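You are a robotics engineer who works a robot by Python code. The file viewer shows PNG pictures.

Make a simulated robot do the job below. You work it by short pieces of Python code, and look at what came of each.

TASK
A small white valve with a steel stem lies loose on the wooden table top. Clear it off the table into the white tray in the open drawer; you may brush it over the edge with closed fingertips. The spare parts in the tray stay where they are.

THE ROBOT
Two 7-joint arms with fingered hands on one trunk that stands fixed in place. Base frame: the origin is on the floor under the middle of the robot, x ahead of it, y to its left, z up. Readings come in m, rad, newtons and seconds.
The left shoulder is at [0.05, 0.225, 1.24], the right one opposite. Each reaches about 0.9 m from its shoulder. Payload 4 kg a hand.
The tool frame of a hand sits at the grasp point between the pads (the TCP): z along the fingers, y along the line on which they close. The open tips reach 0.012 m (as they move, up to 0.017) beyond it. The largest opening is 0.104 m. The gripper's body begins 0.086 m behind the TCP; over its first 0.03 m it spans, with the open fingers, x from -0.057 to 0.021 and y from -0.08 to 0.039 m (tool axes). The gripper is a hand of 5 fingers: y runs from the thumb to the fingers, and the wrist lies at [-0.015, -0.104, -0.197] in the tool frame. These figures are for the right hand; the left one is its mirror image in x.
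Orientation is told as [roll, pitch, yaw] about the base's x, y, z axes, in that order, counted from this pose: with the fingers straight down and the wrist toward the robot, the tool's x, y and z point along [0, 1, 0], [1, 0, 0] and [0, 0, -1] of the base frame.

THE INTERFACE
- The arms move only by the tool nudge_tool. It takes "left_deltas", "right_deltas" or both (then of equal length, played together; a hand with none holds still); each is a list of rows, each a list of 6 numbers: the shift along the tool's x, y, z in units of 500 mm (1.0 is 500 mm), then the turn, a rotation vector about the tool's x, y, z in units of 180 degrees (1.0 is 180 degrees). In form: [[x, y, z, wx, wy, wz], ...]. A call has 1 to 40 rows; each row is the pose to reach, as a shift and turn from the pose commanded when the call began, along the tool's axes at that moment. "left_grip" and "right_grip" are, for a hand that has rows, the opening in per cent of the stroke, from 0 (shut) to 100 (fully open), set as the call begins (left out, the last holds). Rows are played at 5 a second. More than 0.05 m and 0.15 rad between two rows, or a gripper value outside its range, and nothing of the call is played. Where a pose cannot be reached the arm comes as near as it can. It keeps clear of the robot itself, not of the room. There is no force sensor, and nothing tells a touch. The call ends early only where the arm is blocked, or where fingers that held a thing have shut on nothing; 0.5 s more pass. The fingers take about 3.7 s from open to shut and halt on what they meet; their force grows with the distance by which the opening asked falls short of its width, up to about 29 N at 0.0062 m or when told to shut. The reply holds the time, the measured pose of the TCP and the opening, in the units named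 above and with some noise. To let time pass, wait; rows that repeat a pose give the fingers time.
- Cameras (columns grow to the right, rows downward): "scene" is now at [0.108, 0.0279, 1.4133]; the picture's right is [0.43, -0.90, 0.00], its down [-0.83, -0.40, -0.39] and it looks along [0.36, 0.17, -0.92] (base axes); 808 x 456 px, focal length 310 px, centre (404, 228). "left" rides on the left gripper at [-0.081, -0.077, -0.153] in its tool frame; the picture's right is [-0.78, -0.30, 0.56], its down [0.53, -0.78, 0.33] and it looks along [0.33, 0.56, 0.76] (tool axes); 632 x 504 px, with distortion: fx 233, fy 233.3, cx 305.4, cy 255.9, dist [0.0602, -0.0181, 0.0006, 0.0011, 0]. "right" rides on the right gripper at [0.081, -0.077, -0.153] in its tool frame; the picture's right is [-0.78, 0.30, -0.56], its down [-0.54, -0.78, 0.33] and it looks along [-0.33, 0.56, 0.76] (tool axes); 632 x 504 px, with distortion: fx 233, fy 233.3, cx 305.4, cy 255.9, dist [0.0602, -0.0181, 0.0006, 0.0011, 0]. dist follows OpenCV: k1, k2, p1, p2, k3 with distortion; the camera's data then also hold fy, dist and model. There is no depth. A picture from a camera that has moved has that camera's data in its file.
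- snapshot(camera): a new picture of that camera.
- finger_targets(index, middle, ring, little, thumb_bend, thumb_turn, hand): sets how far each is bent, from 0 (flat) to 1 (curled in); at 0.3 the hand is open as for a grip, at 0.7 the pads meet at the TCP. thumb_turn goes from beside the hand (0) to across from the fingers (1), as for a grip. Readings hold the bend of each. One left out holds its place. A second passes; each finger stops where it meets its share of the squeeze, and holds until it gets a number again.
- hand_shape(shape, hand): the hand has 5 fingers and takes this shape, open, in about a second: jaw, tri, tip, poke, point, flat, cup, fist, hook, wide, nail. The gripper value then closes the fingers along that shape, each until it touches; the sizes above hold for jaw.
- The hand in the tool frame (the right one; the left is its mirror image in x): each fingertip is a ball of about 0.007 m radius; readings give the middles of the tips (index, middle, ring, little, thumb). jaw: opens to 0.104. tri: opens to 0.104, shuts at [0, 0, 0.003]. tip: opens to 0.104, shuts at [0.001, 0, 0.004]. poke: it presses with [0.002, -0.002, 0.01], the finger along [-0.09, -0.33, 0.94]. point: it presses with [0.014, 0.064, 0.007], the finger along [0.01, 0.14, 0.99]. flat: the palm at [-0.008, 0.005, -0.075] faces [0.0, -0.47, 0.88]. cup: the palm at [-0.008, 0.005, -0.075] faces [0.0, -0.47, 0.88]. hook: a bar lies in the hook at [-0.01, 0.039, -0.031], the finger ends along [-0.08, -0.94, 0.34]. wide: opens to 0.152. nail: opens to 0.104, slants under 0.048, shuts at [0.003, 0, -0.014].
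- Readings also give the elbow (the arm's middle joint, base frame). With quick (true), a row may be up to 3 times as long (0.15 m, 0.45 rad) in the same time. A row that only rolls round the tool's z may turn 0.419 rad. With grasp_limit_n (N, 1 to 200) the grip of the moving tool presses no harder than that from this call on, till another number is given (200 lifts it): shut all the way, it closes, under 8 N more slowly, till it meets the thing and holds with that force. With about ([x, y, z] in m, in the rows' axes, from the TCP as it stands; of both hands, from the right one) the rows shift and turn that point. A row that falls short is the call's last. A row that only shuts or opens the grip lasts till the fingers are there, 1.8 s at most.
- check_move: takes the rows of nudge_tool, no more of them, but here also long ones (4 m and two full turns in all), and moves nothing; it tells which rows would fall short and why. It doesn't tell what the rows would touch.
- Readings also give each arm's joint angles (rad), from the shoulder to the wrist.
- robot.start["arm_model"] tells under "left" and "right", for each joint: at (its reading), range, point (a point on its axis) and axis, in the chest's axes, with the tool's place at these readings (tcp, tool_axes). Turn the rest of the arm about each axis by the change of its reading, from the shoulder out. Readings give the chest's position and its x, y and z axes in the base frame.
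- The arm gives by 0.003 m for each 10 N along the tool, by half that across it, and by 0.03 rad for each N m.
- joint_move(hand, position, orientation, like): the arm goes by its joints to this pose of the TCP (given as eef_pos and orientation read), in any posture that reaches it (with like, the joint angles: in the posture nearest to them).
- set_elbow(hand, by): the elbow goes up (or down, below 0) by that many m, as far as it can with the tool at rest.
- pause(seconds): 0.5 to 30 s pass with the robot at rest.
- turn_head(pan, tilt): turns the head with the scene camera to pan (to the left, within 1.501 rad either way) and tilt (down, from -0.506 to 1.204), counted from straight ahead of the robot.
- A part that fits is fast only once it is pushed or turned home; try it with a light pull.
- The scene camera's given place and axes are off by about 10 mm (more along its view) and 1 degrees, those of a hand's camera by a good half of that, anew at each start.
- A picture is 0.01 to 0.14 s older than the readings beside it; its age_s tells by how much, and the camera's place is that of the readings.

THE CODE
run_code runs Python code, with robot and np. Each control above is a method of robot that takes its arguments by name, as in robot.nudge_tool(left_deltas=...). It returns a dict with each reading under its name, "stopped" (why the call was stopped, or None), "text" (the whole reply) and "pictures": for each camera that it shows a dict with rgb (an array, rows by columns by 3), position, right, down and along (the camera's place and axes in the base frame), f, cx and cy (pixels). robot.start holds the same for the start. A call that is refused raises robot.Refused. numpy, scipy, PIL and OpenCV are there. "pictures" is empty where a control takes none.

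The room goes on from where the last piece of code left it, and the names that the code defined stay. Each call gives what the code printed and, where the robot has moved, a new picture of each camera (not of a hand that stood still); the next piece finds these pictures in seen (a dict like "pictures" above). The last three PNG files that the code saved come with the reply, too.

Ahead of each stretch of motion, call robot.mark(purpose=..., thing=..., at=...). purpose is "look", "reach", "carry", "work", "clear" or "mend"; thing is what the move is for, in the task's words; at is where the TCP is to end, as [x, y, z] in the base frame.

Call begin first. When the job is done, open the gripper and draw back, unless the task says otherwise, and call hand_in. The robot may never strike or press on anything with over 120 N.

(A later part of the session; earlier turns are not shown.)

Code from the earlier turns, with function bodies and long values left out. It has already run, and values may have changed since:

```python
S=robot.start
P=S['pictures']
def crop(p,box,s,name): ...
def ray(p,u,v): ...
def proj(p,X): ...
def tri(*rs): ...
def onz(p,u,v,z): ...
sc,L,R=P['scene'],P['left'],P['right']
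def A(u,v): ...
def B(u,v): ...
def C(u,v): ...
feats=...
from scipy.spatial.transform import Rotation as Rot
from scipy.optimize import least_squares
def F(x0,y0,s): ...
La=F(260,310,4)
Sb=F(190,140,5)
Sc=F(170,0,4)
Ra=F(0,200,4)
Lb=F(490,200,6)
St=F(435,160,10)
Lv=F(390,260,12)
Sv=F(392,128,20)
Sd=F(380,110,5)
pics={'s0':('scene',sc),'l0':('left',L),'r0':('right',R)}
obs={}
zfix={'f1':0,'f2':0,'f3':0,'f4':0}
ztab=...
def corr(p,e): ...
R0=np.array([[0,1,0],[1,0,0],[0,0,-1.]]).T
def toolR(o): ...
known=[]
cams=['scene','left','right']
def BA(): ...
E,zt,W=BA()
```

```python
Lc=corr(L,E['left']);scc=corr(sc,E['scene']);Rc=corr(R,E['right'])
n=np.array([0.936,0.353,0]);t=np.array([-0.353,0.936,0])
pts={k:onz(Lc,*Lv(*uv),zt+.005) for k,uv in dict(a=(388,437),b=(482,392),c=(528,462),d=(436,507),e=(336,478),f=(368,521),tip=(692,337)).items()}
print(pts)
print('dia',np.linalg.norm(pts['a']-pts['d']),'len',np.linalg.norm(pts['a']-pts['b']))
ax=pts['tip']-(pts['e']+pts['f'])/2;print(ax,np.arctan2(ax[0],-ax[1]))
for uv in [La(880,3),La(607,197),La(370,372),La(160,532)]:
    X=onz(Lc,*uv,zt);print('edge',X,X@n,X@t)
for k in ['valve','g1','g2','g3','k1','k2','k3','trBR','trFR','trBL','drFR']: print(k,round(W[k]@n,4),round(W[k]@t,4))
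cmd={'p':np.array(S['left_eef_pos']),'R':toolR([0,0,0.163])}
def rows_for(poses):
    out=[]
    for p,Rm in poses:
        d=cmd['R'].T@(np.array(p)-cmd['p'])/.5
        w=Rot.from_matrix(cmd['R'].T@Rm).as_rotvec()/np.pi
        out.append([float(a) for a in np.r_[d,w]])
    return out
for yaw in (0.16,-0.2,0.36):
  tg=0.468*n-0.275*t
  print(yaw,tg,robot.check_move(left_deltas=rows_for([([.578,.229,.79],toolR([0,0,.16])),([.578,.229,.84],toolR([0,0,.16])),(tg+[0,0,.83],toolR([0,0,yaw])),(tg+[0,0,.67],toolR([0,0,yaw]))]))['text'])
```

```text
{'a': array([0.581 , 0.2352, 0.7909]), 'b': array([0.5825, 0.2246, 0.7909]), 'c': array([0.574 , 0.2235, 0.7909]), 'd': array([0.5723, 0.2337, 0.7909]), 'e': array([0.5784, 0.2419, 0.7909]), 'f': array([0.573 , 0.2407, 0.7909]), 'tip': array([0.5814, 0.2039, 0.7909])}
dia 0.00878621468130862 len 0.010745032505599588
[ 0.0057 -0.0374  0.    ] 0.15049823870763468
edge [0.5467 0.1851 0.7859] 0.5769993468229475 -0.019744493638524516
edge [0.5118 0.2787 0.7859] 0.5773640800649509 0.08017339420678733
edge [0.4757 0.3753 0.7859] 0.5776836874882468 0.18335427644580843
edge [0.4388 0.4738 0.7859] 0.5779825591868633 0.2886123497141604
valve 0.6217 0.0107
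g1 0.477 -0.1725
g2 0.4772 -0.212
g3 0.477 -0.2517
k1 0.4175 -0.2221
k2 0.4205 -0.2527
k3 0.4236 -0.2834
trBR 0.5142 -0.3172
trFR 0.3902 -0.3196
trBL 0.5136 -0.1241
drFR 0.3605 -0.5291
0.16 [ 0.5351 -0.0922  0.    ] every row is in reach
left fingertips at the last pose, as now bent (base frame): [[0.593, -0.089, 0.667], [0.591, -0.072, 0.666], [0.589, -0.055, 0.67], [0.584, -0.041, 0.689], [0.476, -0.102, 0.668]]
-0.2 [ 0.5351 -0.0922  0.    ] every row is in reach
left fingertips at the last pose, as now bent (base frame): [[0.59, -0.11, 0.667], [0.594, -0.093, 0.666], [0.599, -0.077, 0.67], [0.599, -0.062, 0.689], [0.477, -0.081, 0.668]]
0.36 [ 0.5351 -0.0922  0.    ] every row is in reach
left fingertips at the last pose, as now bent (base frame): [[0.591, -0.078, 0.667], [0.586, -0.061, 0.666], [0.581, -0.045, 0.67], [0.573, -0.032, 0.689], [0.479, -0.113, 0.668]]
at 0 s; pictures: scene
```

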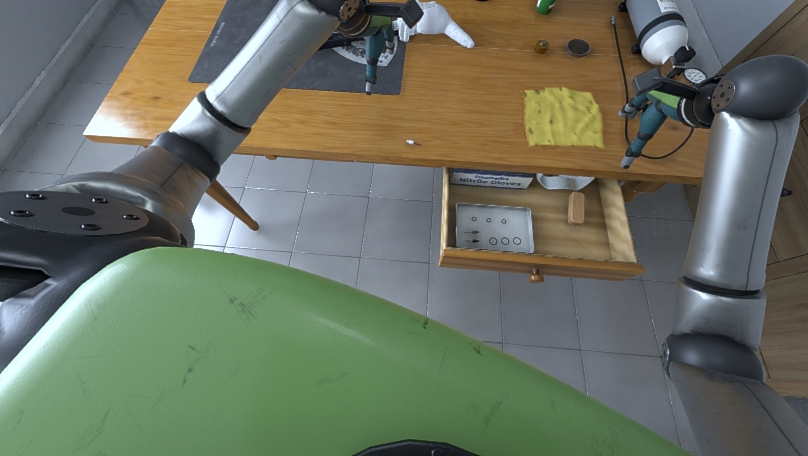

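```python
def show(r,h='left'):
    print('stopped',r['stopped'],'t',r['time'])
    for k in ('eef_pos','orientation','opening','bend','fingertips','elbow'): print(k,r[h+'_'+k])
def tips(r,h='left'):
    return np.array(r[h+'_eef_pos'])+np.array(r[h+'_fingertips'])@toolR(r[h+'_orientation']).T
def play(poses,**kw):
    r=robot.nudge_tool(left_deltas=rows_for(poses),**kw)
    cmd['p'],cmd['R']=np.array(poses[-1][0],float),poses[-1][1]
    show(r);return r
def ease(N): 
    s=np.arange(1,N+1)/N;return s*s*(3-2*s)
Rg=toolR([0,0,0.155])
goal=np.array([0.5775,0.232,0.835])
robot.mark(purpose='reach',thing='small white valve',at=goal.tolist())
r=robot.hand_shape(shape='nail',hand='left');show(r)
p0=cmd['p'].copy()
c1=np.array([goal[0],goal[1],0.93])
poses=[((1-s)**2*p0+2*s*(1-s)*c1+s*s*goal,Rg) for s in ease(13)]
r1=play(poses,left_grip=21)
print(tips(r1))
```

```text
stopped None t 0.9
eef_pos [0.5647, 0.3004, 0.9878]
orientation [0.001, 0.0, 0.163]
opening 0.1032
bend [0.31, 0.9, 0.92, 0.92, 0.3, 0.97]
fingertips [[-0.0013, 0.0576, 0.0031], [0.0094, -0.0034, -0.0417], [0.0251, -0.0078, -0.0499], [0.0372, -0.008, -0.0564], [-0.0007, -0.0583, 0.0018]]
elbow [0.2128, 0.4509, 1.0245]
stopped None t 3.8
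eef_pos [0.5761, 0.2316, 0.8338]
orientation [0.0, 0.0, 0.153]
opening 0.0225
bend [0.72, 0.93, 0.95, 0.96, 0.5, 1.0]
fingertips [[-0.0034, 0.0179, -0.0144], [0.009, -0.0039, -0.0471], [0.0252, -0.0071, -0.0547], [0.0366, -0.0081, -0.0615], [-0.0027, -0.02, -0.0152]]
elbow [0.1955, 0.397, 0.9698]
[[0.5943 0.231  0.8482]
 [0.5709 0.2399 0.8809]
 [0.5652 0.2554 0.8885]
 [0.5625 0.2665 0.8953]
 [0.5567 0.2259 0.849 ]]
at 4 s; pictures: scene, left
```

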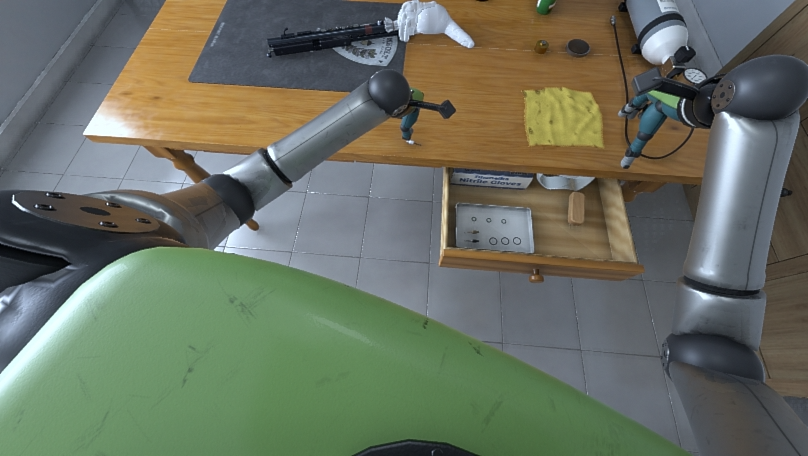

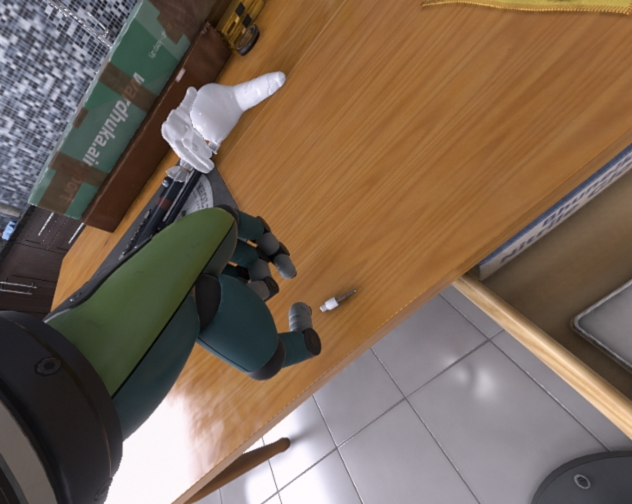

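```python
L1=seen['left'];s1=seen['scene']
L1c=corr(L1,E['left'])
for k in ['valve','vtip','vend','f1','f2','f3','f4','trBL','corner','glove']: print(k,proj(L1c,W[k]))
print([proj(L1c,x) for x in tips(r1)],[proj(L1,x) for x in tips(r1)])
crop(L1,(260,235,370,345),10,'a.png')
crop(L1,(260,310,632,504),4,'b.png')
crop(L1,(250,0,470,110),6,'c.png')
```

```text
valve [330.1388 301.8057]
vtip [353.6151 288.4608]
vend [319.4952 307.7151]
f1 [488.5222 338.4372]
f2 [405.2263 396.464 ]
f3 [336.797  446.3746]
f4 [277.5506 490.1494]
trBL [574.158  320.9214]
corner [420.3041   1.6207]
glove [284.1491  75.8041]
[array([287.8402, 269.9213]), array([251.0954, 293.383 ]), array([225.3916, 307.905 ]), array([204.4675, 316.3827]), array([300.493 , 314.2862])] [array([293.2726, 273.5624]), array([257.2978, 297.4083]), array([231.2728, 311.8982]), array([210.1197, 320.3296]), array([306.4186, 318.863 ])]
at 4 s; pictures: a.png, b.png, c.png
```

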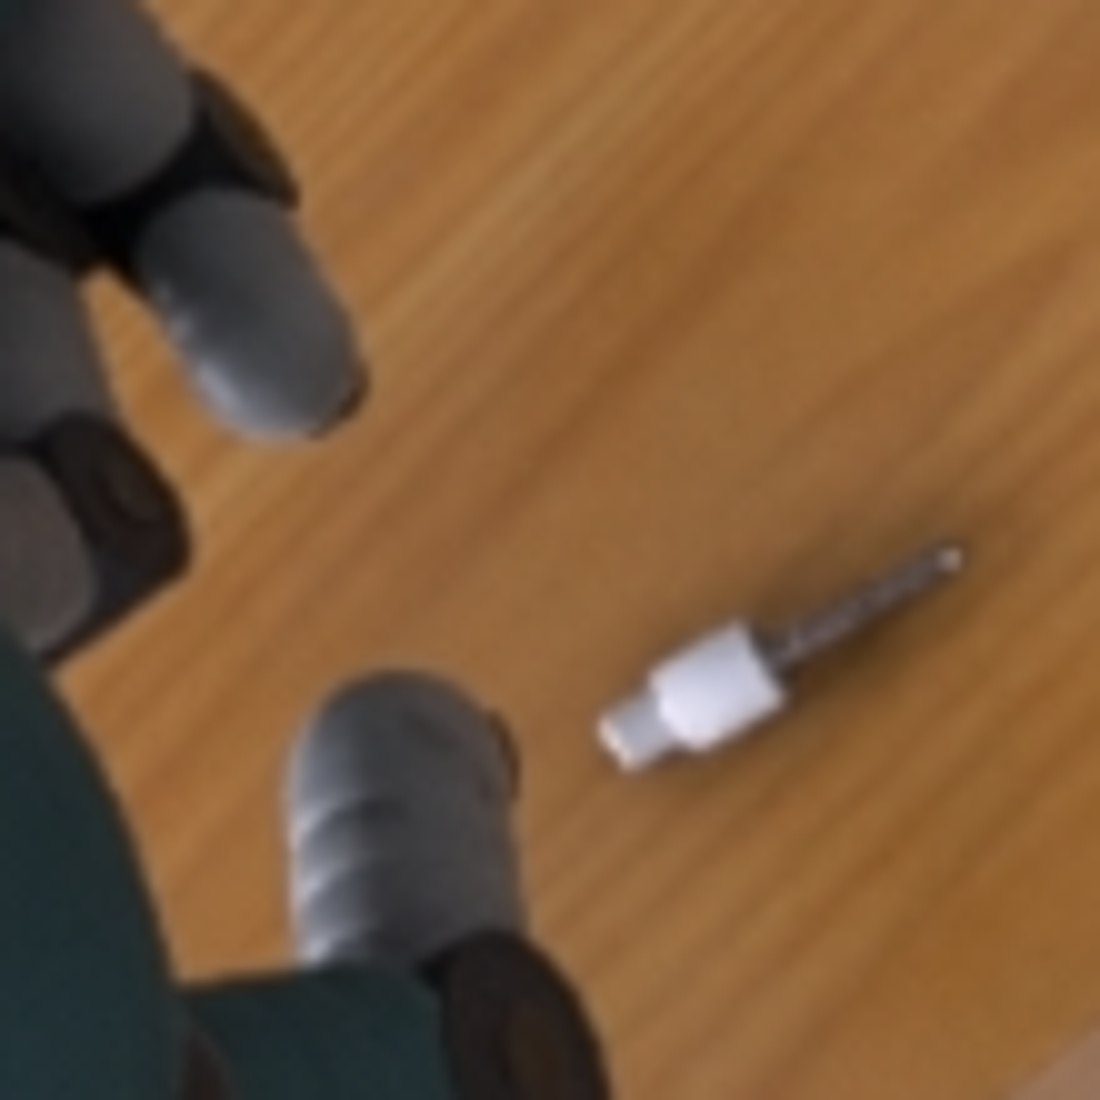

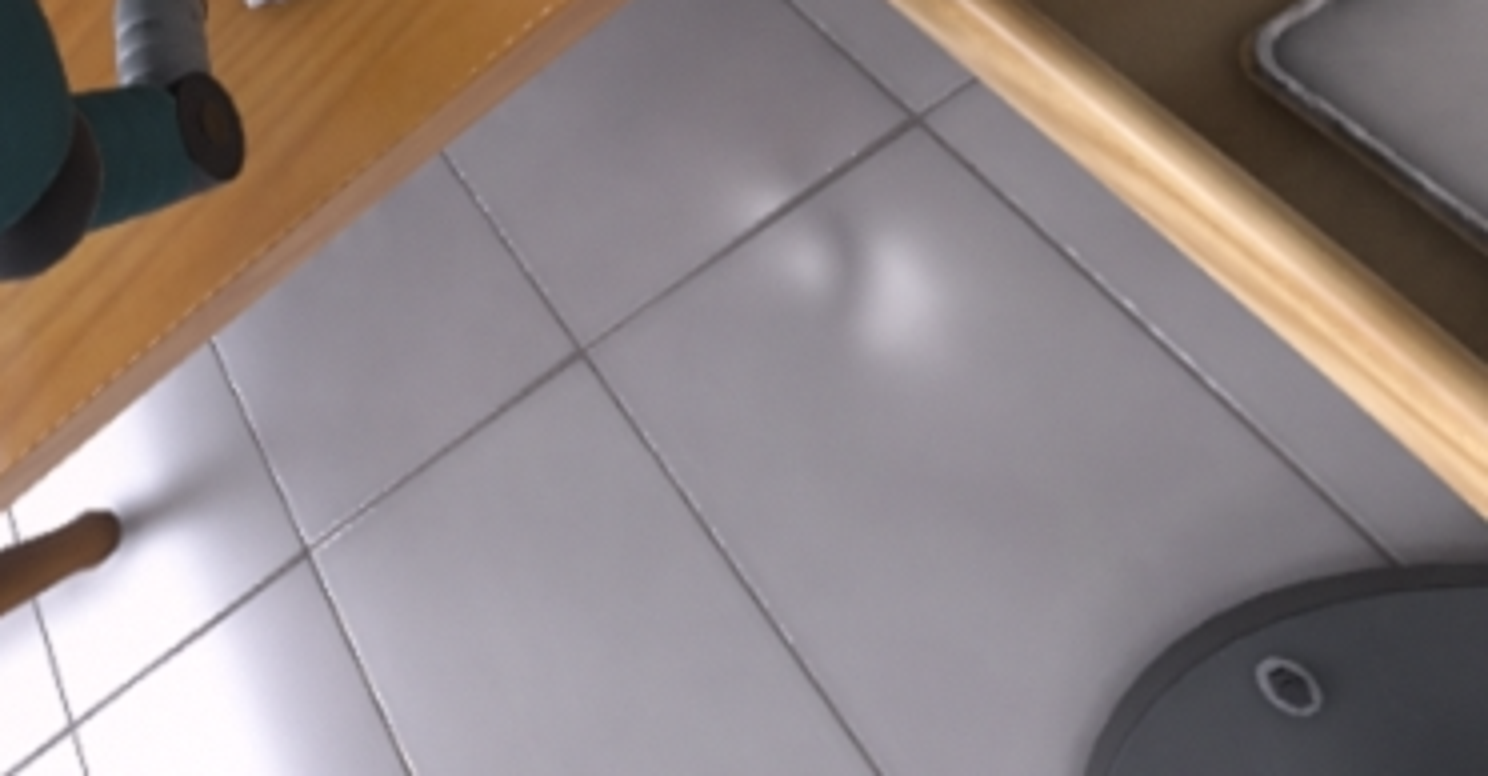

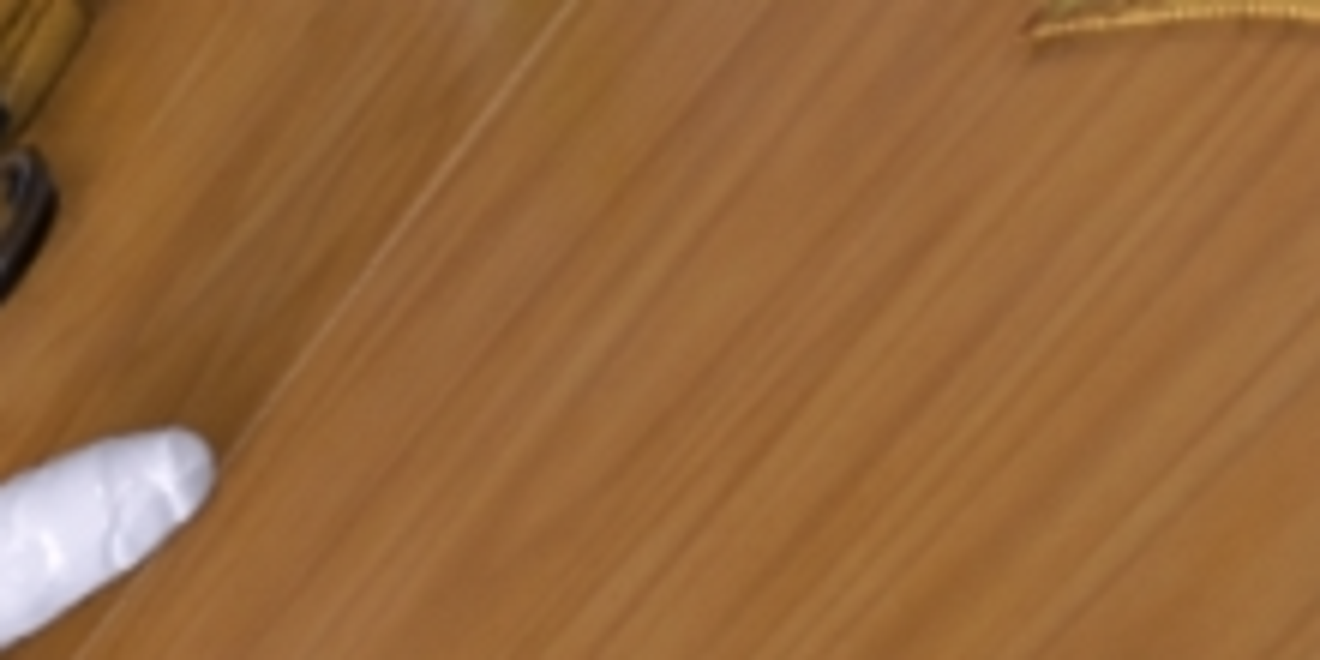

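```python
a1=F(260,235,10);c1_=F(250,0,6)
pics['l1']=('left',L1)
obs['valve']['l1']=a1(718,686);obs['vtip']['l1']=a1(960,552);obs['vend']['l1']=a1(613,746)
obs['f1']['l1']=La(917,119);obs['f2']['l1']=La(582,350);obs['f3']['l1']=La(308,549);obs['f4']['l1']=La(71,724)
obs['trBL']['l1']=La(1263,45);obs['corner']['l1']=c1_(1028,28)
T=tips(r1)
known+= [('l1',T[0],a1(283,358),0.8),('l1',T[4],a1(402,780),0.8)]
E,zt,W=BA()
L1c=corr(L1,E['left']);print([proj(L1c,x) for x in T[[0,4]]],a1(283,358),a1(402,780))
```

```text
jar [1.0573 0.0247 0.8115] [-0.1 -0.1  0.2  0.2  0.3 -0.2]
st1 [ 0.7463 -0.0358  0.7862] [-0.3  0.3 -0.  -0.1  0.1 -0.1]
st2 [ 0.7977 -0.0769  0.7865] [ 0.   0.   0.1  0.1  0.1 -0.2]
st3 [ 0.8867 -0.0149  0.7871] [ 0.   0.   0.1  0.2  0.2 -0.3]
corner [0.8769 0.0258 0.7841] [ 0.1 -0.3 -0.4  0.4 -0.3  0.6  0.  -0.5]
st4 [ 0.8202 -0.0395  0.7852] [ 0.1 -0.   0.   0.1  0.  -0.1]
f1 [0.551  0.1014 0.0001] [-0.2  0.1  0.1  0.1 -0.  -0.2]
f2 [0.4345 0.4126 0.0001] [ 0.1  0.  -0.3  0.2  0.2 -0.1]
f3 [0.3176 0.7236 0.0003] [-0.1  0.1 -0.3 -0.   0.2 -0.1]
f4 [ 0.2009  1.0381 -0.0001] [-0.  -0.4 -0.   0.3  0.3 -0.1]
valve [0.5761 0.2293 0.7872] [-0.3  0.1 -0.   0.1  0.1 -0.2]
vtip [0.5805 0.2035 0.7851] [-0.1  0.1  0.2  0.1 -0.2 -0.1]
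vend [0.5742 0.2415 0.788 ] [ 0.2  0.4 -0.2  0.3  0.  -0.2]
g1 [0.5051 0.0055 0.6678] [ 0.1  0.1 -0.  -0.1]
g2 [ 0.5193 -0.0316  0.6675] [ 0.  0. -0. -0.]
g3 [ 0.5332 -0.0691  0.6679] [ 0.  0. -0. -0.]
k1 [ 0.4667 -0.0623  0.6678] [ 0.1  0.1 -0.  -0.1]
k2 [ 0.4804 -0.0901  0.6677] [-0. -0.  0.  0.]
k3 [ 0.4941 -0.1178  0.6678] [-0.1 -0.1  0.1  0.1]
trBR [ 0.5916 -0.1175  0.6858] [-0.5 -0.4  0.2  0.3]
trFR [ 0.4755 -0.1638  0.6792] [ 0.1  0.1 -0.  -0.1]
trBL [0.5221 0.0632 0.682 ] [ 0.6  0.   0.1 -0.4 -0.2  0.4]
drFR [ 0.5221 -0.3718  0.7391] [ 0.3 -0.  -0.2 -0.1]
mat [0.716  0.3292 0.7844] [-0.4 -0.4  0.3 -0. ]
glove [0.9916 0.2129 0.7833] [ 0.4  0.2 -0.4 -0.2 -0.3  0.2]
{'scene': array([-0.0003,  0.0026, -0.0153,  0.0053,  0.0051,  0.0039]), 'left': array([ 0.0052,  0.0012, -0.0027, -0.0111, -0.002 ,  0.0136]), 'right': array([-0.0045,  0.0006,  0.0078, -0.0021, -0.0007, -0.001 ])} zt 0.7828891446779795 0.002282496184705625 valve sd [0.0011 0.0014 0.0023]
[array([287.5608, 269.4254]), array([300.2331, 313.3726])] (287.8, 270.3) (299.7, 312.5)
at 4 s; pictures: none, as the robot has not moved
```

```python
goal=np.array([0.5773,0.2322,0.7800])
robot.mark(purpose='reach',thing='small white valve',at=[0.5765,0.232,0.775])
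p0=cmd['p'].copy()
r2=play([(p0+(goal-p0)*s,Rg) for s in ease(7)])
print(tips(r2))
L2=robot.snapshot(camera='left')['pictures']['left']
crop(L2,(250,235,360,345),10,'a.png')
L2c=corr(L2,E['left'])
for k in ['valve','vtip','vend']: print(k,(proj(L2c,W[k])+.5-[250,235])*10)
```

```text
stopped None t 5.5
eef_pos [0.5768, 0.2318, 0.7806]
orientation [0.0, -0.001, 0.153]
opening 0.0225
bend [0.72, 0.93, 0.95, 0.96, 0.5, 1.0]
fingertips [[-0.0034, 0.0179, -0.0144], [0.009, -0.0039, -0.0471], [0.0252, -0.0071, -0.0547], [0.0366, -0.0081, -0.0615], [-0.0027, -0.02, -0.0152]]
elbow [0.1815, 0.3926, 0.9617]
[[0.595  0.2312 0.795 ]
 [0.5715 0.2401 0.8277]
 [0.5659 0.2556 0.8353]
 [0.5632 0.2667 0.8421]
 [0.5574 0.2261 0.7958]]
valve [473.6579 572.2506]
vtip [752.2362 403.3819]
vend [351.2488 646.9212]
at 6 s; pictures: scene, left, a.png
```

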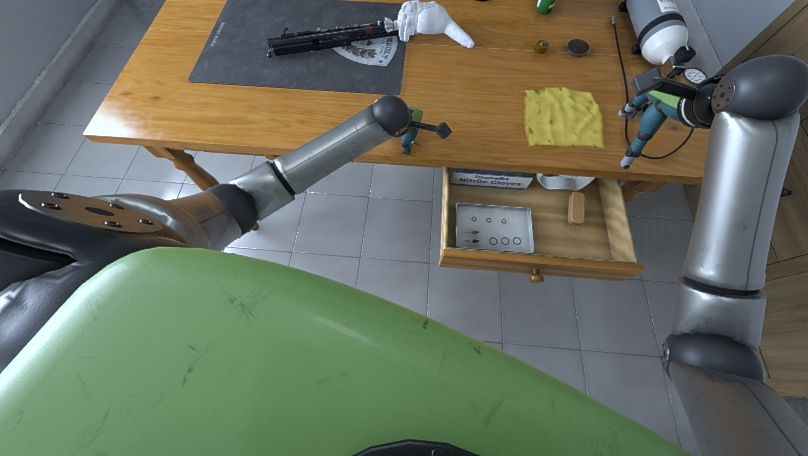

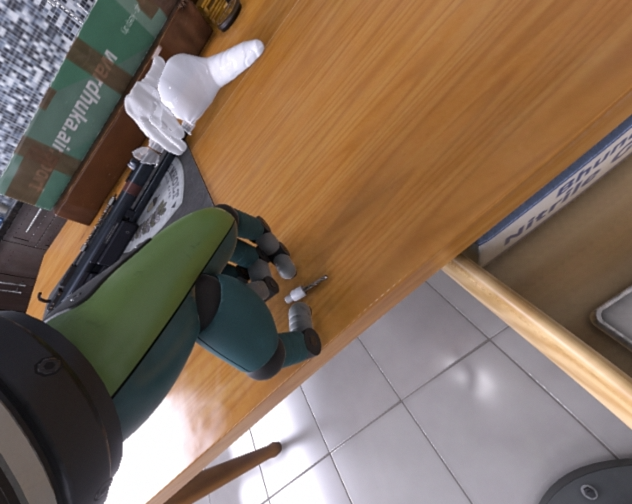

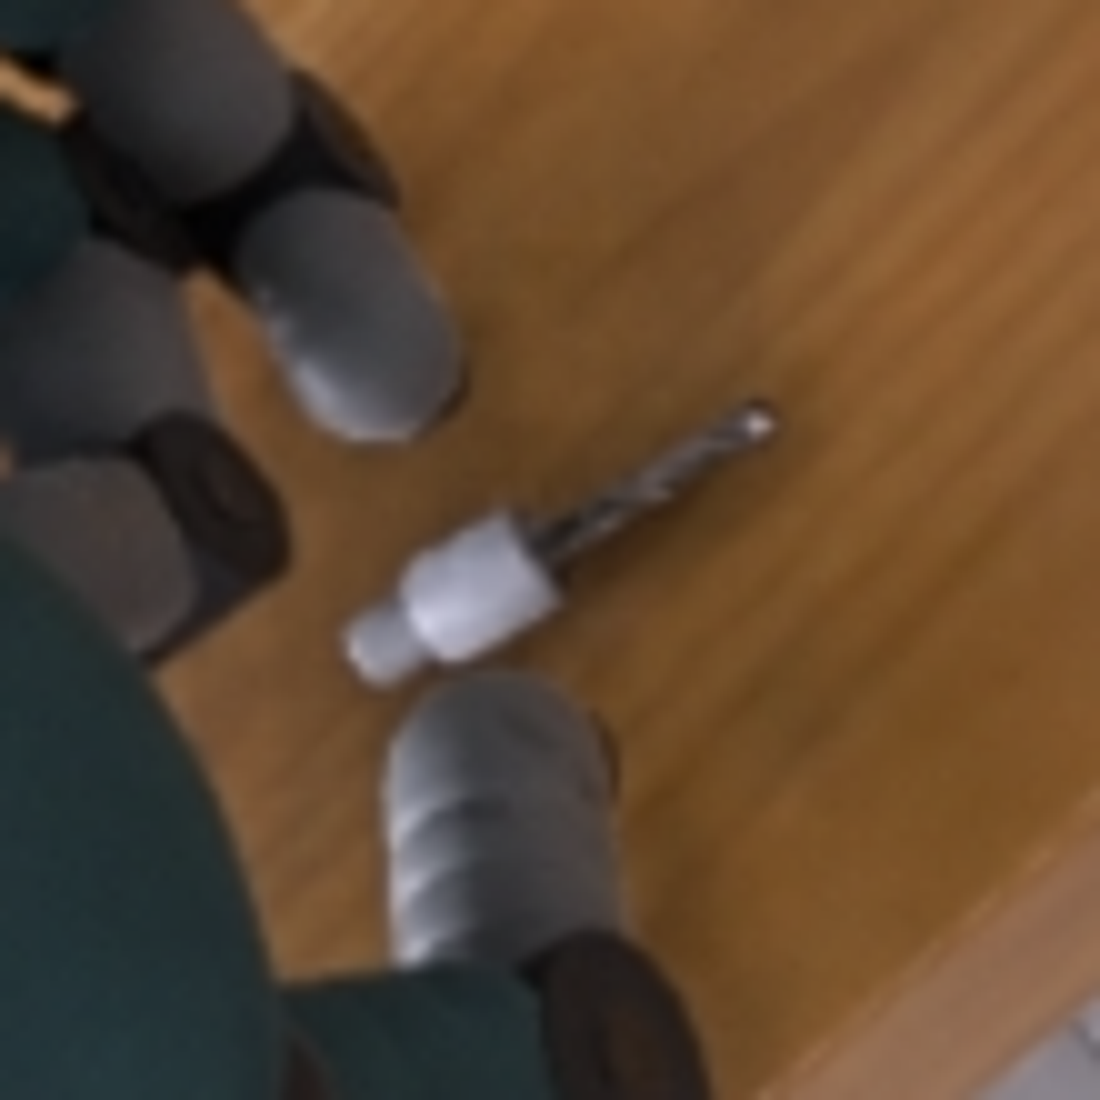

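```python
a2=F(250,235,10)
pics['l2']=('left',L2)
obs['valve']['l2']=a2(480,585);obs['vtip']['l2']=a2(772,415);obs['vend']['l2']=a2(360,660)
print(L2['position'],L1['position'])
crop(L2,(260,310,632,504),4,'b.png')
E,zt,W=BA()
```

```text
[0.5129 0.14   0.9332] [0.5135 0.1413 0.987 ]
jar [1.0582 0.0259 0.8093] [-0.1 -0.1  0.2  0.1  0.2 -0.1]
st1 [ 0.7467 -0.0354  0.7846] [-0.3  0.3  0.  -0.1  0.1 -0.1]
st2 [ 0.7983 -0.0765  0.7848] [ 0.  -0.   0.1  0.1  0.1 -0.2]
st3 [ 0.8872 -0.0142  0.7852] [ 0.   0.   0.1  0.2  0.2 -0.3]
corner [0.8771 0.0266 0.7827] [ 0.1 -0.3 -0.3  0.2 -0.4  0.5  0.1 -0.3]
st4 [ 0.8207 -0.039   0.7835] [ 0.1 -0.1  0.1  0.1  0.  -0.1]
f1 [0.5483 0.1025 0.    ] [-0.2  0.   0.1  0.1 -0.  -0.2]
f2 [0.4311 0.4136 0.0001] [ 0.1  0.  -0.3  0.1  0.2 -0.1]
f3 [0.3133 0.7249 0.0003] [-0.1  0.1 -0.3 -0.1  0.3 -0. ]
f4 [ 0.1956  1.04   -0.0001] [-0.1 -0.4 -0.1  0.2  0.3 -0.1]
valve [0.5759 0.23   0.7856] [-0.4  0.1 -0.3  0.1  0.4  0.3 -0.1 -0.4]
vtip [0.5807 0.2039 0.7823] [-0.1  0.3  0.1  0.   0.6  0.2 -0.7 -0.3]
vend [0.5739 0.2422 0.7864] [ 0.2  0.4 -0.3  0.3  0.4  0.3 -0.2 -0.4]
g1 [0.5047 0.0054 0.6663] [ 0.1  0.1 -0.  -0.1]
g2 [ 0.519  -0.0317  0.666 ] [ 0.  0. -0. -0.]
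g3 [ 0.533  -0.0692  0.6663] [ 0.  0. -0. -0.]
k1 [ 0.4664 -0.0626  0.6664] [ 0.1  0.1 -0.  -0.1]
k2 [ 0.4801 -0.0904  0.6663] [-0. -0.  0.  0.]
k3 [ 0.494  -0.1181  0.6664] [-0.1 -0.1  0.1  0.1]
trBR [ 0.5916 -0.1176  0.6842] [-0.5 -0.4  0.2  0.3]
trFR [ 0.4755 -0.1642  0.6778] [ 0.1  0.1 -0.  -0. ]
trBL [0.5219 0.063  0.6804] [ 0.8  0.   0.1 -0.6 -0.1  0.6]
drFR [ 0.5226 -0.3725  0.7377] [ 0.3 -0.  -0.2 -0.1]
mat [0.716  0.3303 0.7827] [-0.3 -0.4  0.3 -0. ]
glove [0.9919 0.2142 0.7813] [ 0.4  0.2 -0.5 -0.3 -0.3  0.2]
{'scene': array([ 0.0017,  0.0027, -0.0165,  0.0039,  0.0021,  0.0024]), 'left': array([ 0.0053,  0.0005, -0.0026, -0.0152, -0.0025,  0.0139]), 'right': array([-0.0046,  0.0005,  0.0087, -0.0021, -0.0021, -0.0029])} zt 0.7811873432906061 0.002175239642314571 valve sd [0.0011 0.0014 0.0021]
at 6 s; pictures: b.png
```

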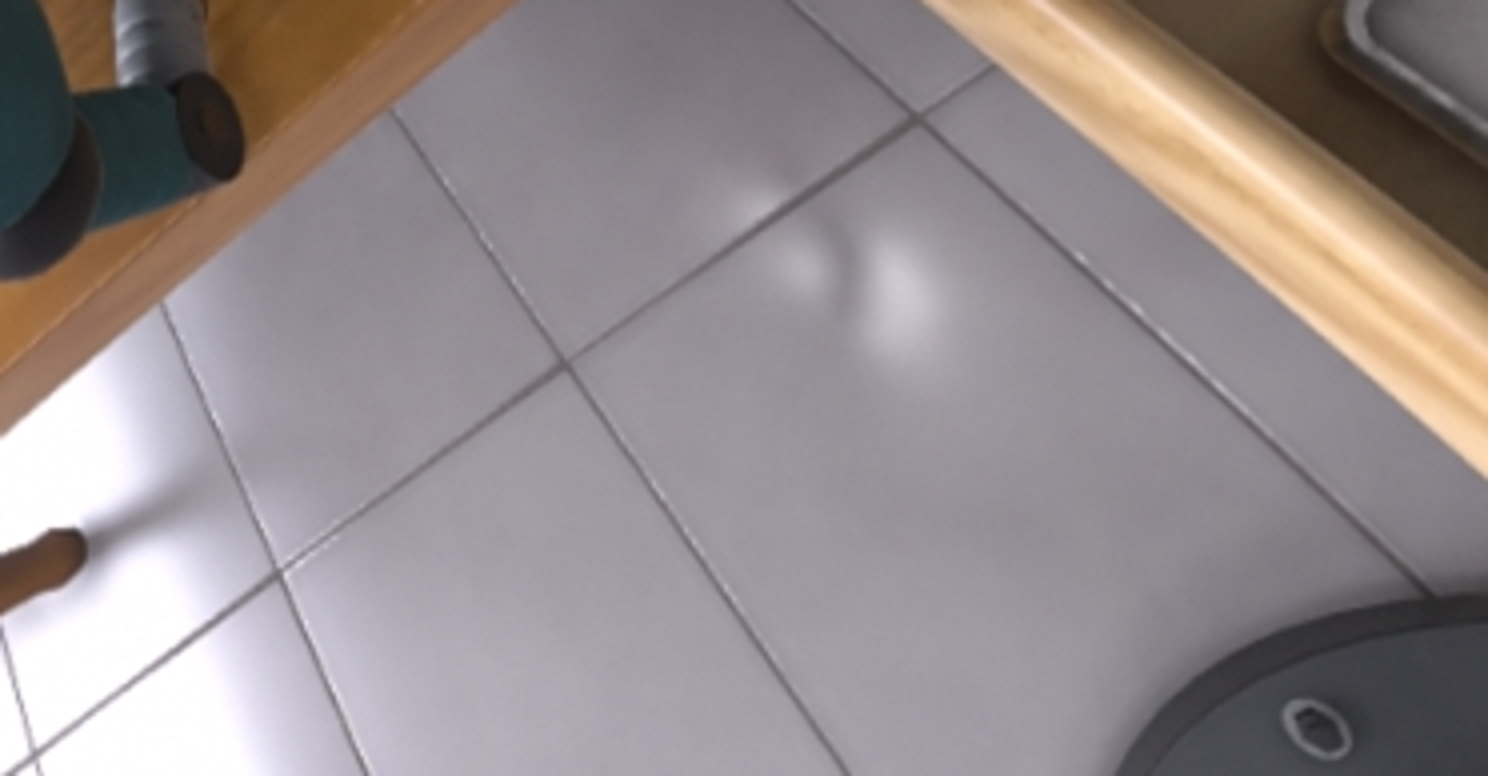

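```python
goal=np.array([0.5772,0.2325,0.7735])
p0=cmd['p'].copy()
r3=play([(p0+(goal-p0)*s,Rg) for s in (0.45,0.8,1)])
print(tips(r3))
L3=robot.snapshot(camera='left')['pictures']['left']
crop(L3,(250,235,360,345),10,'a.png')
L3c=corr(L3,E['left'])
for k in ['valve','vtip','vend']: print(k,(proj(L3c,W[k])+.5-[250,235])*10)
```

```text
stopped None t 6.3
eef_pos [0.576, 0.231, 0.7746]
orientation [0.0, -0.001, 0.153]
opening 0.0225
bend [0.72, 0.93, 0.95, 0.96, 0.5, 1.0]
fingertips [[-0.0034, 0.0179, -0.0144], [0.009, -0.0039, -0.0471], [0.0252, -0.0071, -0.0547], [0.0366, -0.0081, -0.0615], [-0.0027, -0.02, -0.0152]]
elbow [0.1818, 0.391, 0.9591]
[[0.5942 0.2304 0.789 ]
 [0.5707 0.2393 0.8217]
 [0.5651 0.2548 0.8293]
 [0.5624 0.2659 0.8361]
 [0.5566 0.2253 0.7898]]
valve [431.6688 564.3881]
vtip [724.3763 389.9694]
vend [307.9323 641.4314]
at 6 s; pictures: scene, left, a.png
```

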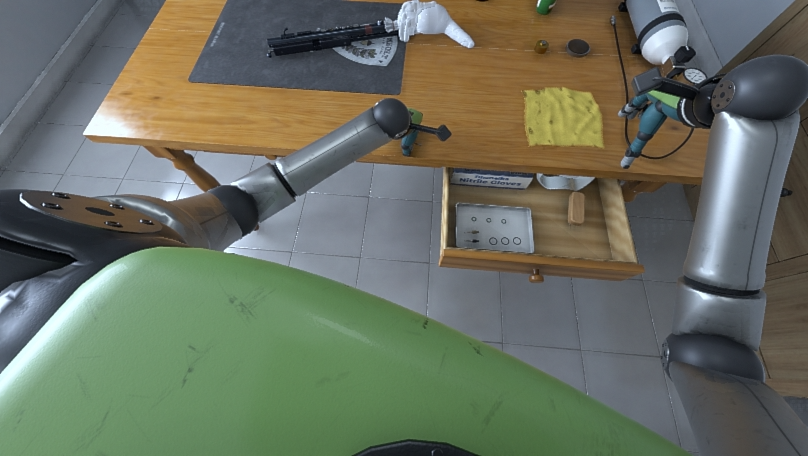

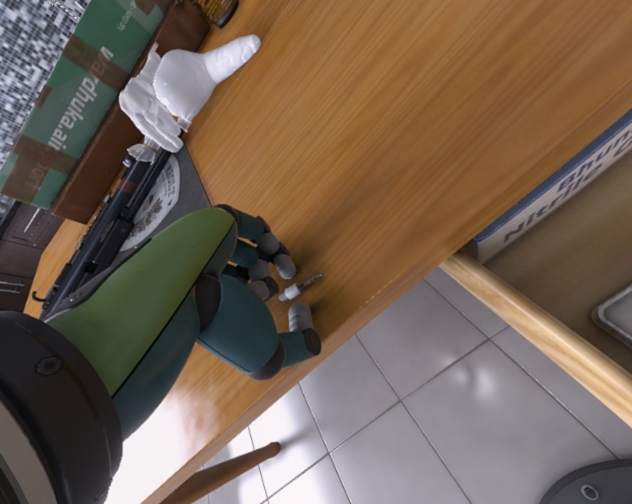

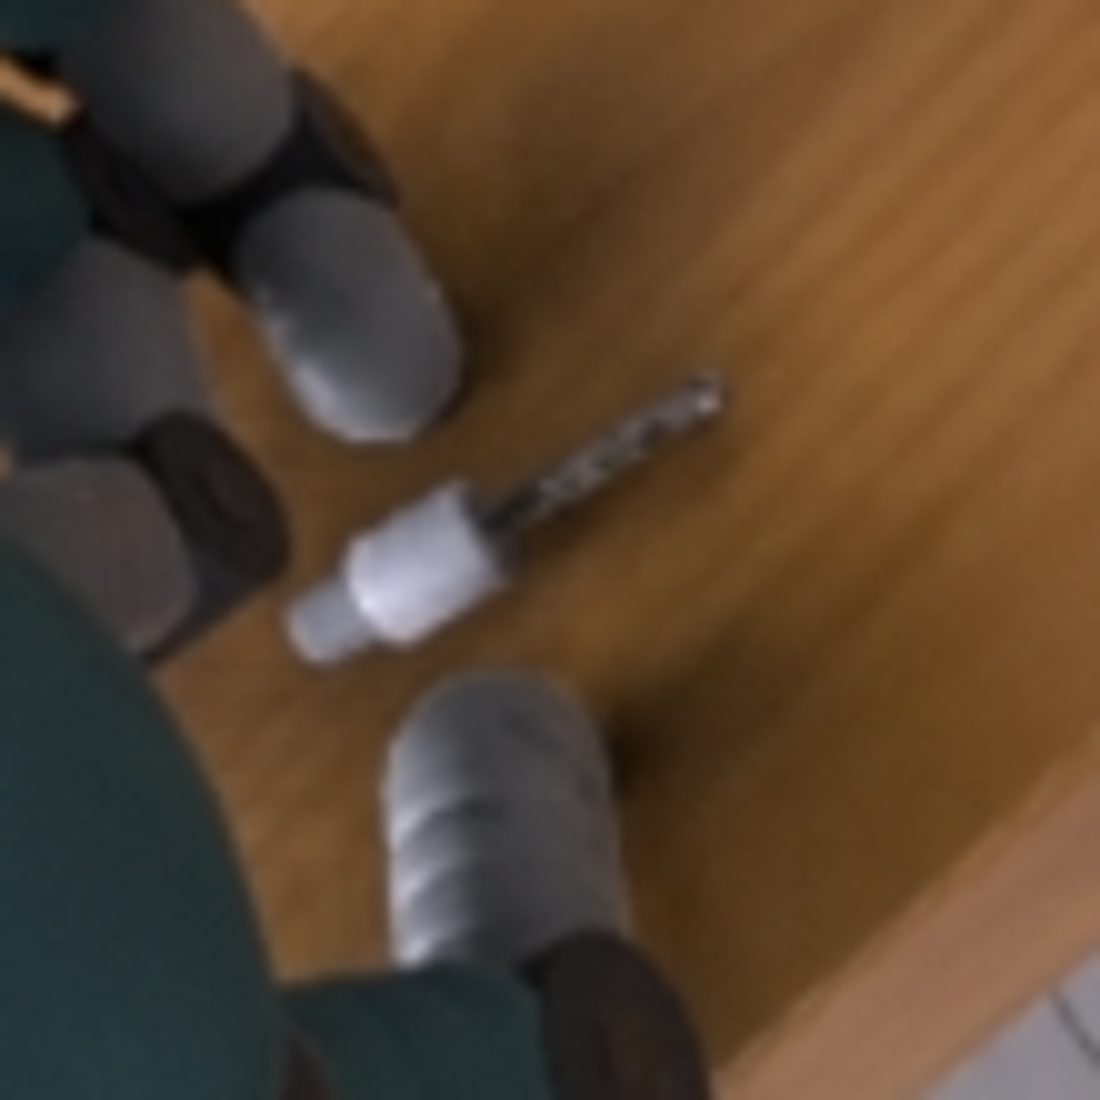

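```python
goal=np.array([0.5772,0.2325,0.7720])
r4=play([(goal,Rg)])
print(tips(r4))
L4=robot.snapshot(camera='left')['pictures']['left']
crop(L4,(250,235,360,345),10,'a.png')
def cen(p,box=(275,278,305,304)):
    a=p['rgb'][box[1]:box[3],box[0]:box[2]].astype(float)
    w=np.clip(a[...,2]-110,0,None);yy,xx=np.mgrid[box[1]:box[3],box[0]:box[2]]
    return np.array([(w*xx).sum(),(w*yy).sum()])/w.sum()
print(cen(L3),cen(L4))
print(proj(L3c,W['valve']),proj(L3c,W['valve']+[0,0,.0015]))
```

```text
stopped None t 6.8
eef_pos [0.5762, 0.2324, 0.7727]
orientation [0.0, -0.002, 0.152]
opening 0.0222
bend [0.72, 0.93, 0.95, 0.96, 0.5, 1.0]
fingertips [[-0.0034, 0.0179, -0.0144], [0.009, -0.0039, -0.0471], [0.0252, -0.0071, -0.0547], [0.0366, -0.0081, -0.0615], [-0.0027, -0.02, -0.0152]]
elbow [0.1818, 0.391, 0.9591]
[[0.5944 0.2317 0.7871]
 [0.5709 0.2407 0.8198]
 [0.5653 0.2562 0.8274]
 [0.5625 0.2673 0.8342]
 [0.5568 0.2267 0.7879]]
[289.4026 292.8721] [289.3616 292.5737]
[292.6669 290.9388] [291.4794 290.5461]
at 7 s; pictures: scene, a.png
```

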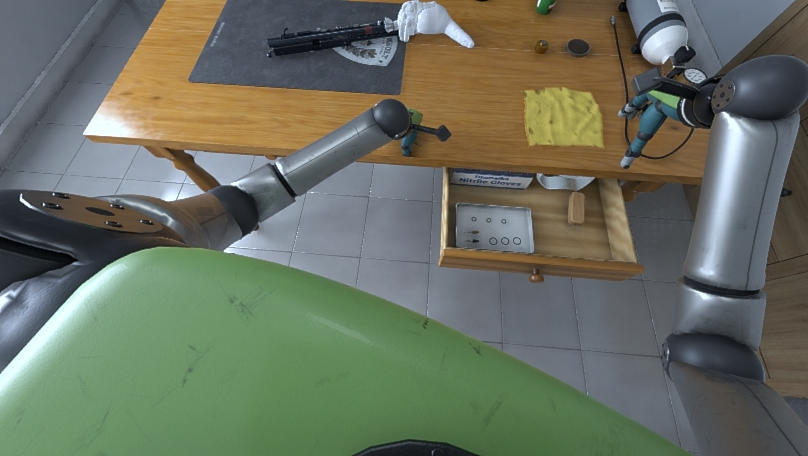

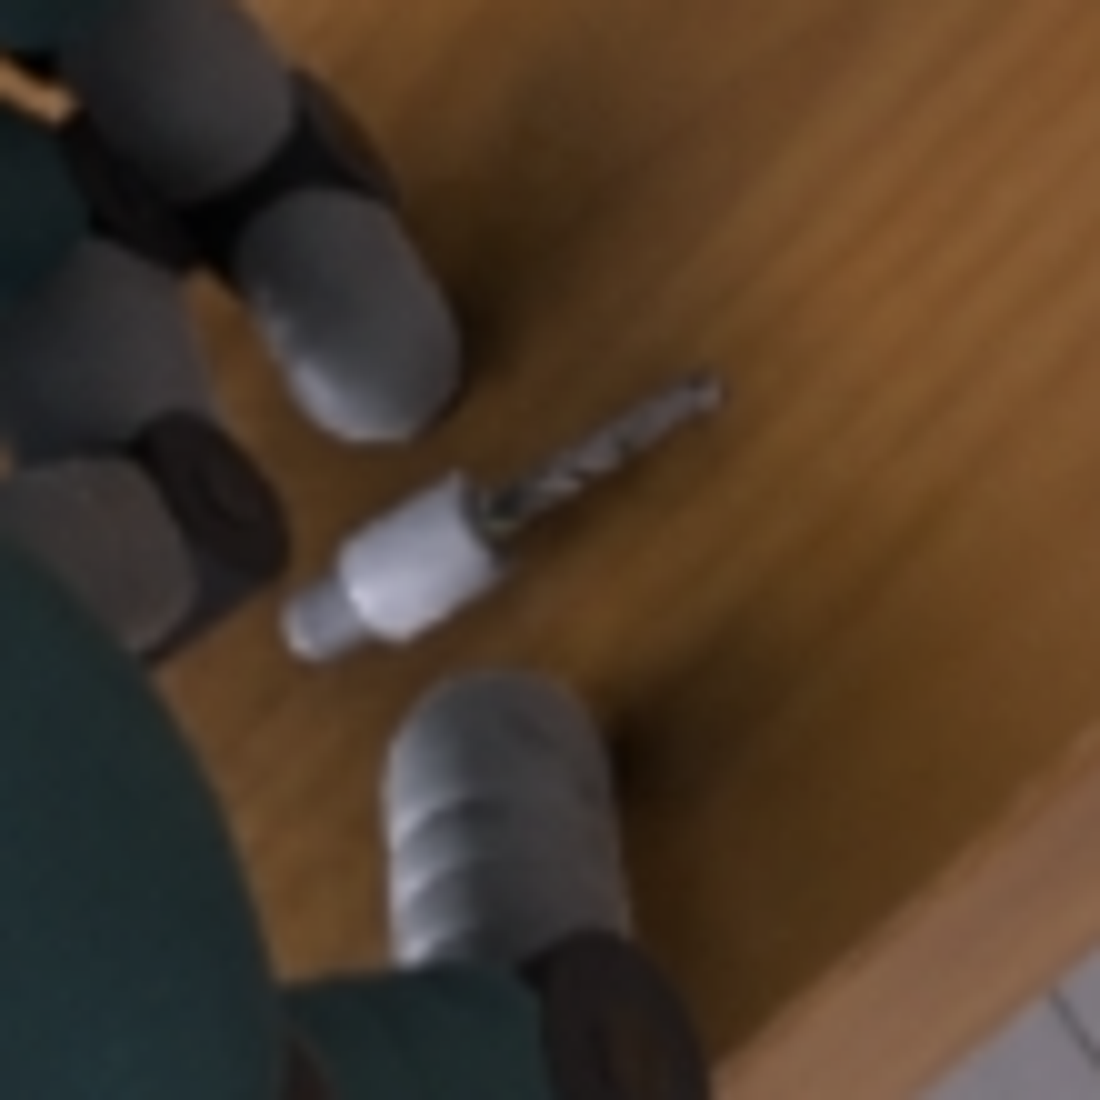

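```python
r5=play([(cmd['p'].copy(),Rg)],left_grip=0,grasp_limit_n=5)
print(r5['text'])
L5=robot.snapshot(camera='left')['pictures']['left']
crop(L5,(250,235,360,345),10,'a.png')
```

```text
stopped None t 8.5
eef_pos [0.5768, 0.2328, 0.7728]
orientation [0.0, 0.0, 0.152]
opening 0.0054
bend [0.76, 0.96, 0.98, 0.99, 0.5, 1.0]
fingertips [[-0.0051, 0.0075, -0.0153], [0.0088, -0.0031, -0.0522], [0.025, -0.0064, -0.0599], [0.0356, -0.0079, -0.0657], [-0.0035, -0.0108, -0.016]]
elbow [0.181, 0.3912, 0.9598]
time: 8.5
left_eef_pos: [0.5768, 0.2328, 0.7728]
left_orientation: [0.0, 0.0, 0.152]
left_opening: 0.0054
left_shape: nail
left_bend: [0.76, 0.96, 0.98, 0.99, 0.5, 1.0]
left_fingertips: [[-0.0051, 0.0075, -0.0153], [0.0088, -0.0031, -0.0522], [0.025, -0.0064, -0.0599], [0.0356, -0.0079, -0.0657], [-0.0035, -0.0108, -0.016]]
left_joint angles: [0.384, 0.524, -0.602, 1.611, 0.206, -1.159, 0.766]
left_elbow: [0.181, 0.3912, 0.9598]
right_eef_pos: [0.6189, -0.1779, 0.973]
right_orientation: [0.0, -0.001, 0.162]
right_opening: 0.1036
right_shape: jaw
right_bend: [0.3, 0.3, 0.3, 0.3, 0.3, 0.97]
right_fingertips: [[0.0046, 0.0578, 0.0025], [-0.0114, 0.0593, 0.0037], [-0.0279, 0.0591, 0.0007], [-0.043, 0.0568, -0.0182], [-0.0003, -0.0587, 0.0022]]
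right_joint angles: [0.66, 0.321, -0.36, 1.724, 0.398, -1.588, 0.262]
right_elbow: [0.2691, -0.3257, 0.9838]
left joints allow a turn about the tool's z of: [2.618, -2.618]
chest position: [-0.0006, 0.0008, 1.2401]
chest axes: [[1.0, 0.0001, 0.0001], [-0.0001, 1.0, 0.0], [-0.0001, 0.0, 1.0]]
head pan, tilt: [0.449, 1.166]
at 8 s; pictures: scene, left, a.png
```

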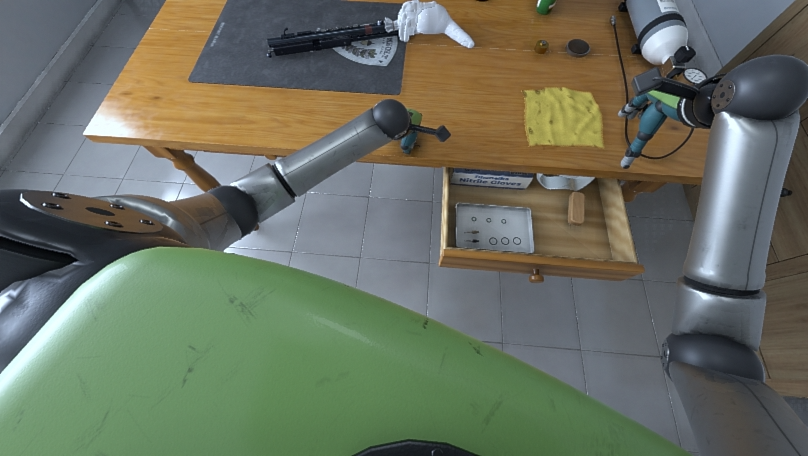

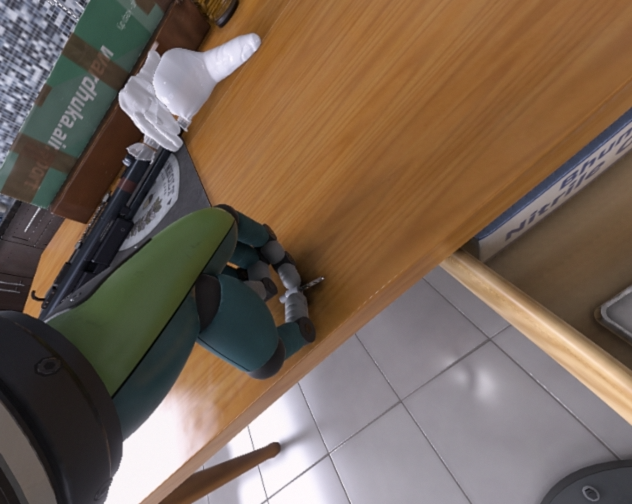

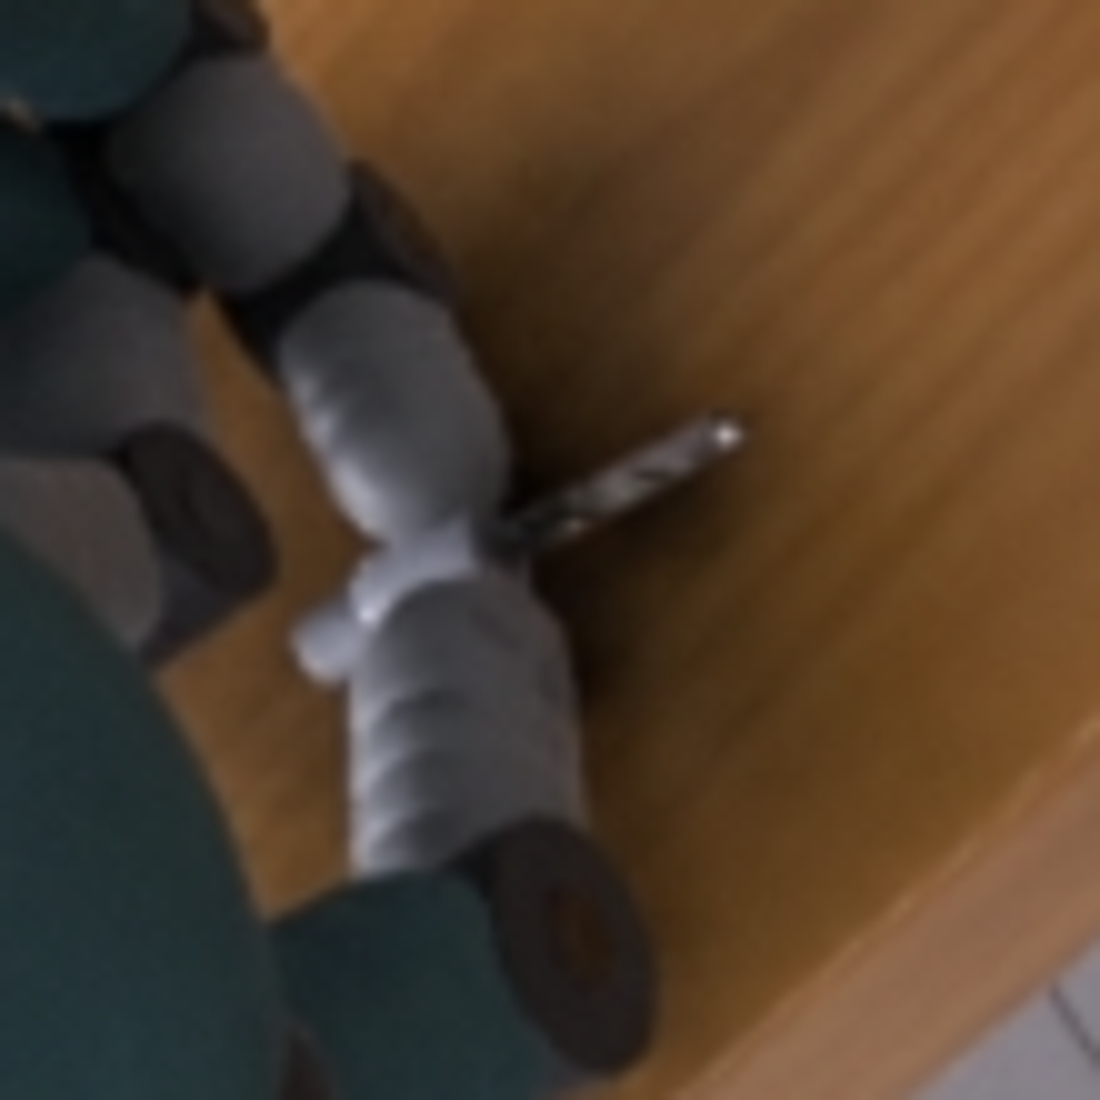

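```python
p0=cmd['p'].copy()
robot.mark(purpose='carry',thing='small white valve',at=(p0+[0,0,.024]).tolist())
r6=play([(p0+[0,0,z],Rg) for z in (0.004,0.010,0.017,0.024)])
L6=robot.snapshot(camera='left')['pictures']['left']
crop(L6,(250,235,360,345),10,'a.png')
```

```text
stopped None t 9.6
eef_pos [0.5771, 0.2334, 0.7947]
orientation [0.0, 0.0, 0.152]
opening 0.0025
bend [0.75, 1.0, 1.0, 1.0, 0.5, 1.0]
fingertips [[-0.0038, 0.0073, -0.0139], [0.0091, -0.0022, -0.0571], [0.0252, -0.0066, -0.0642], [0.0368, -0.0059, -0.0692], [-0.0031, -0.0111, -0.0153]]
elbow [0.1844, 0.3967, 0.9644]
at 10 s; pictures: scene, left, a.png
```

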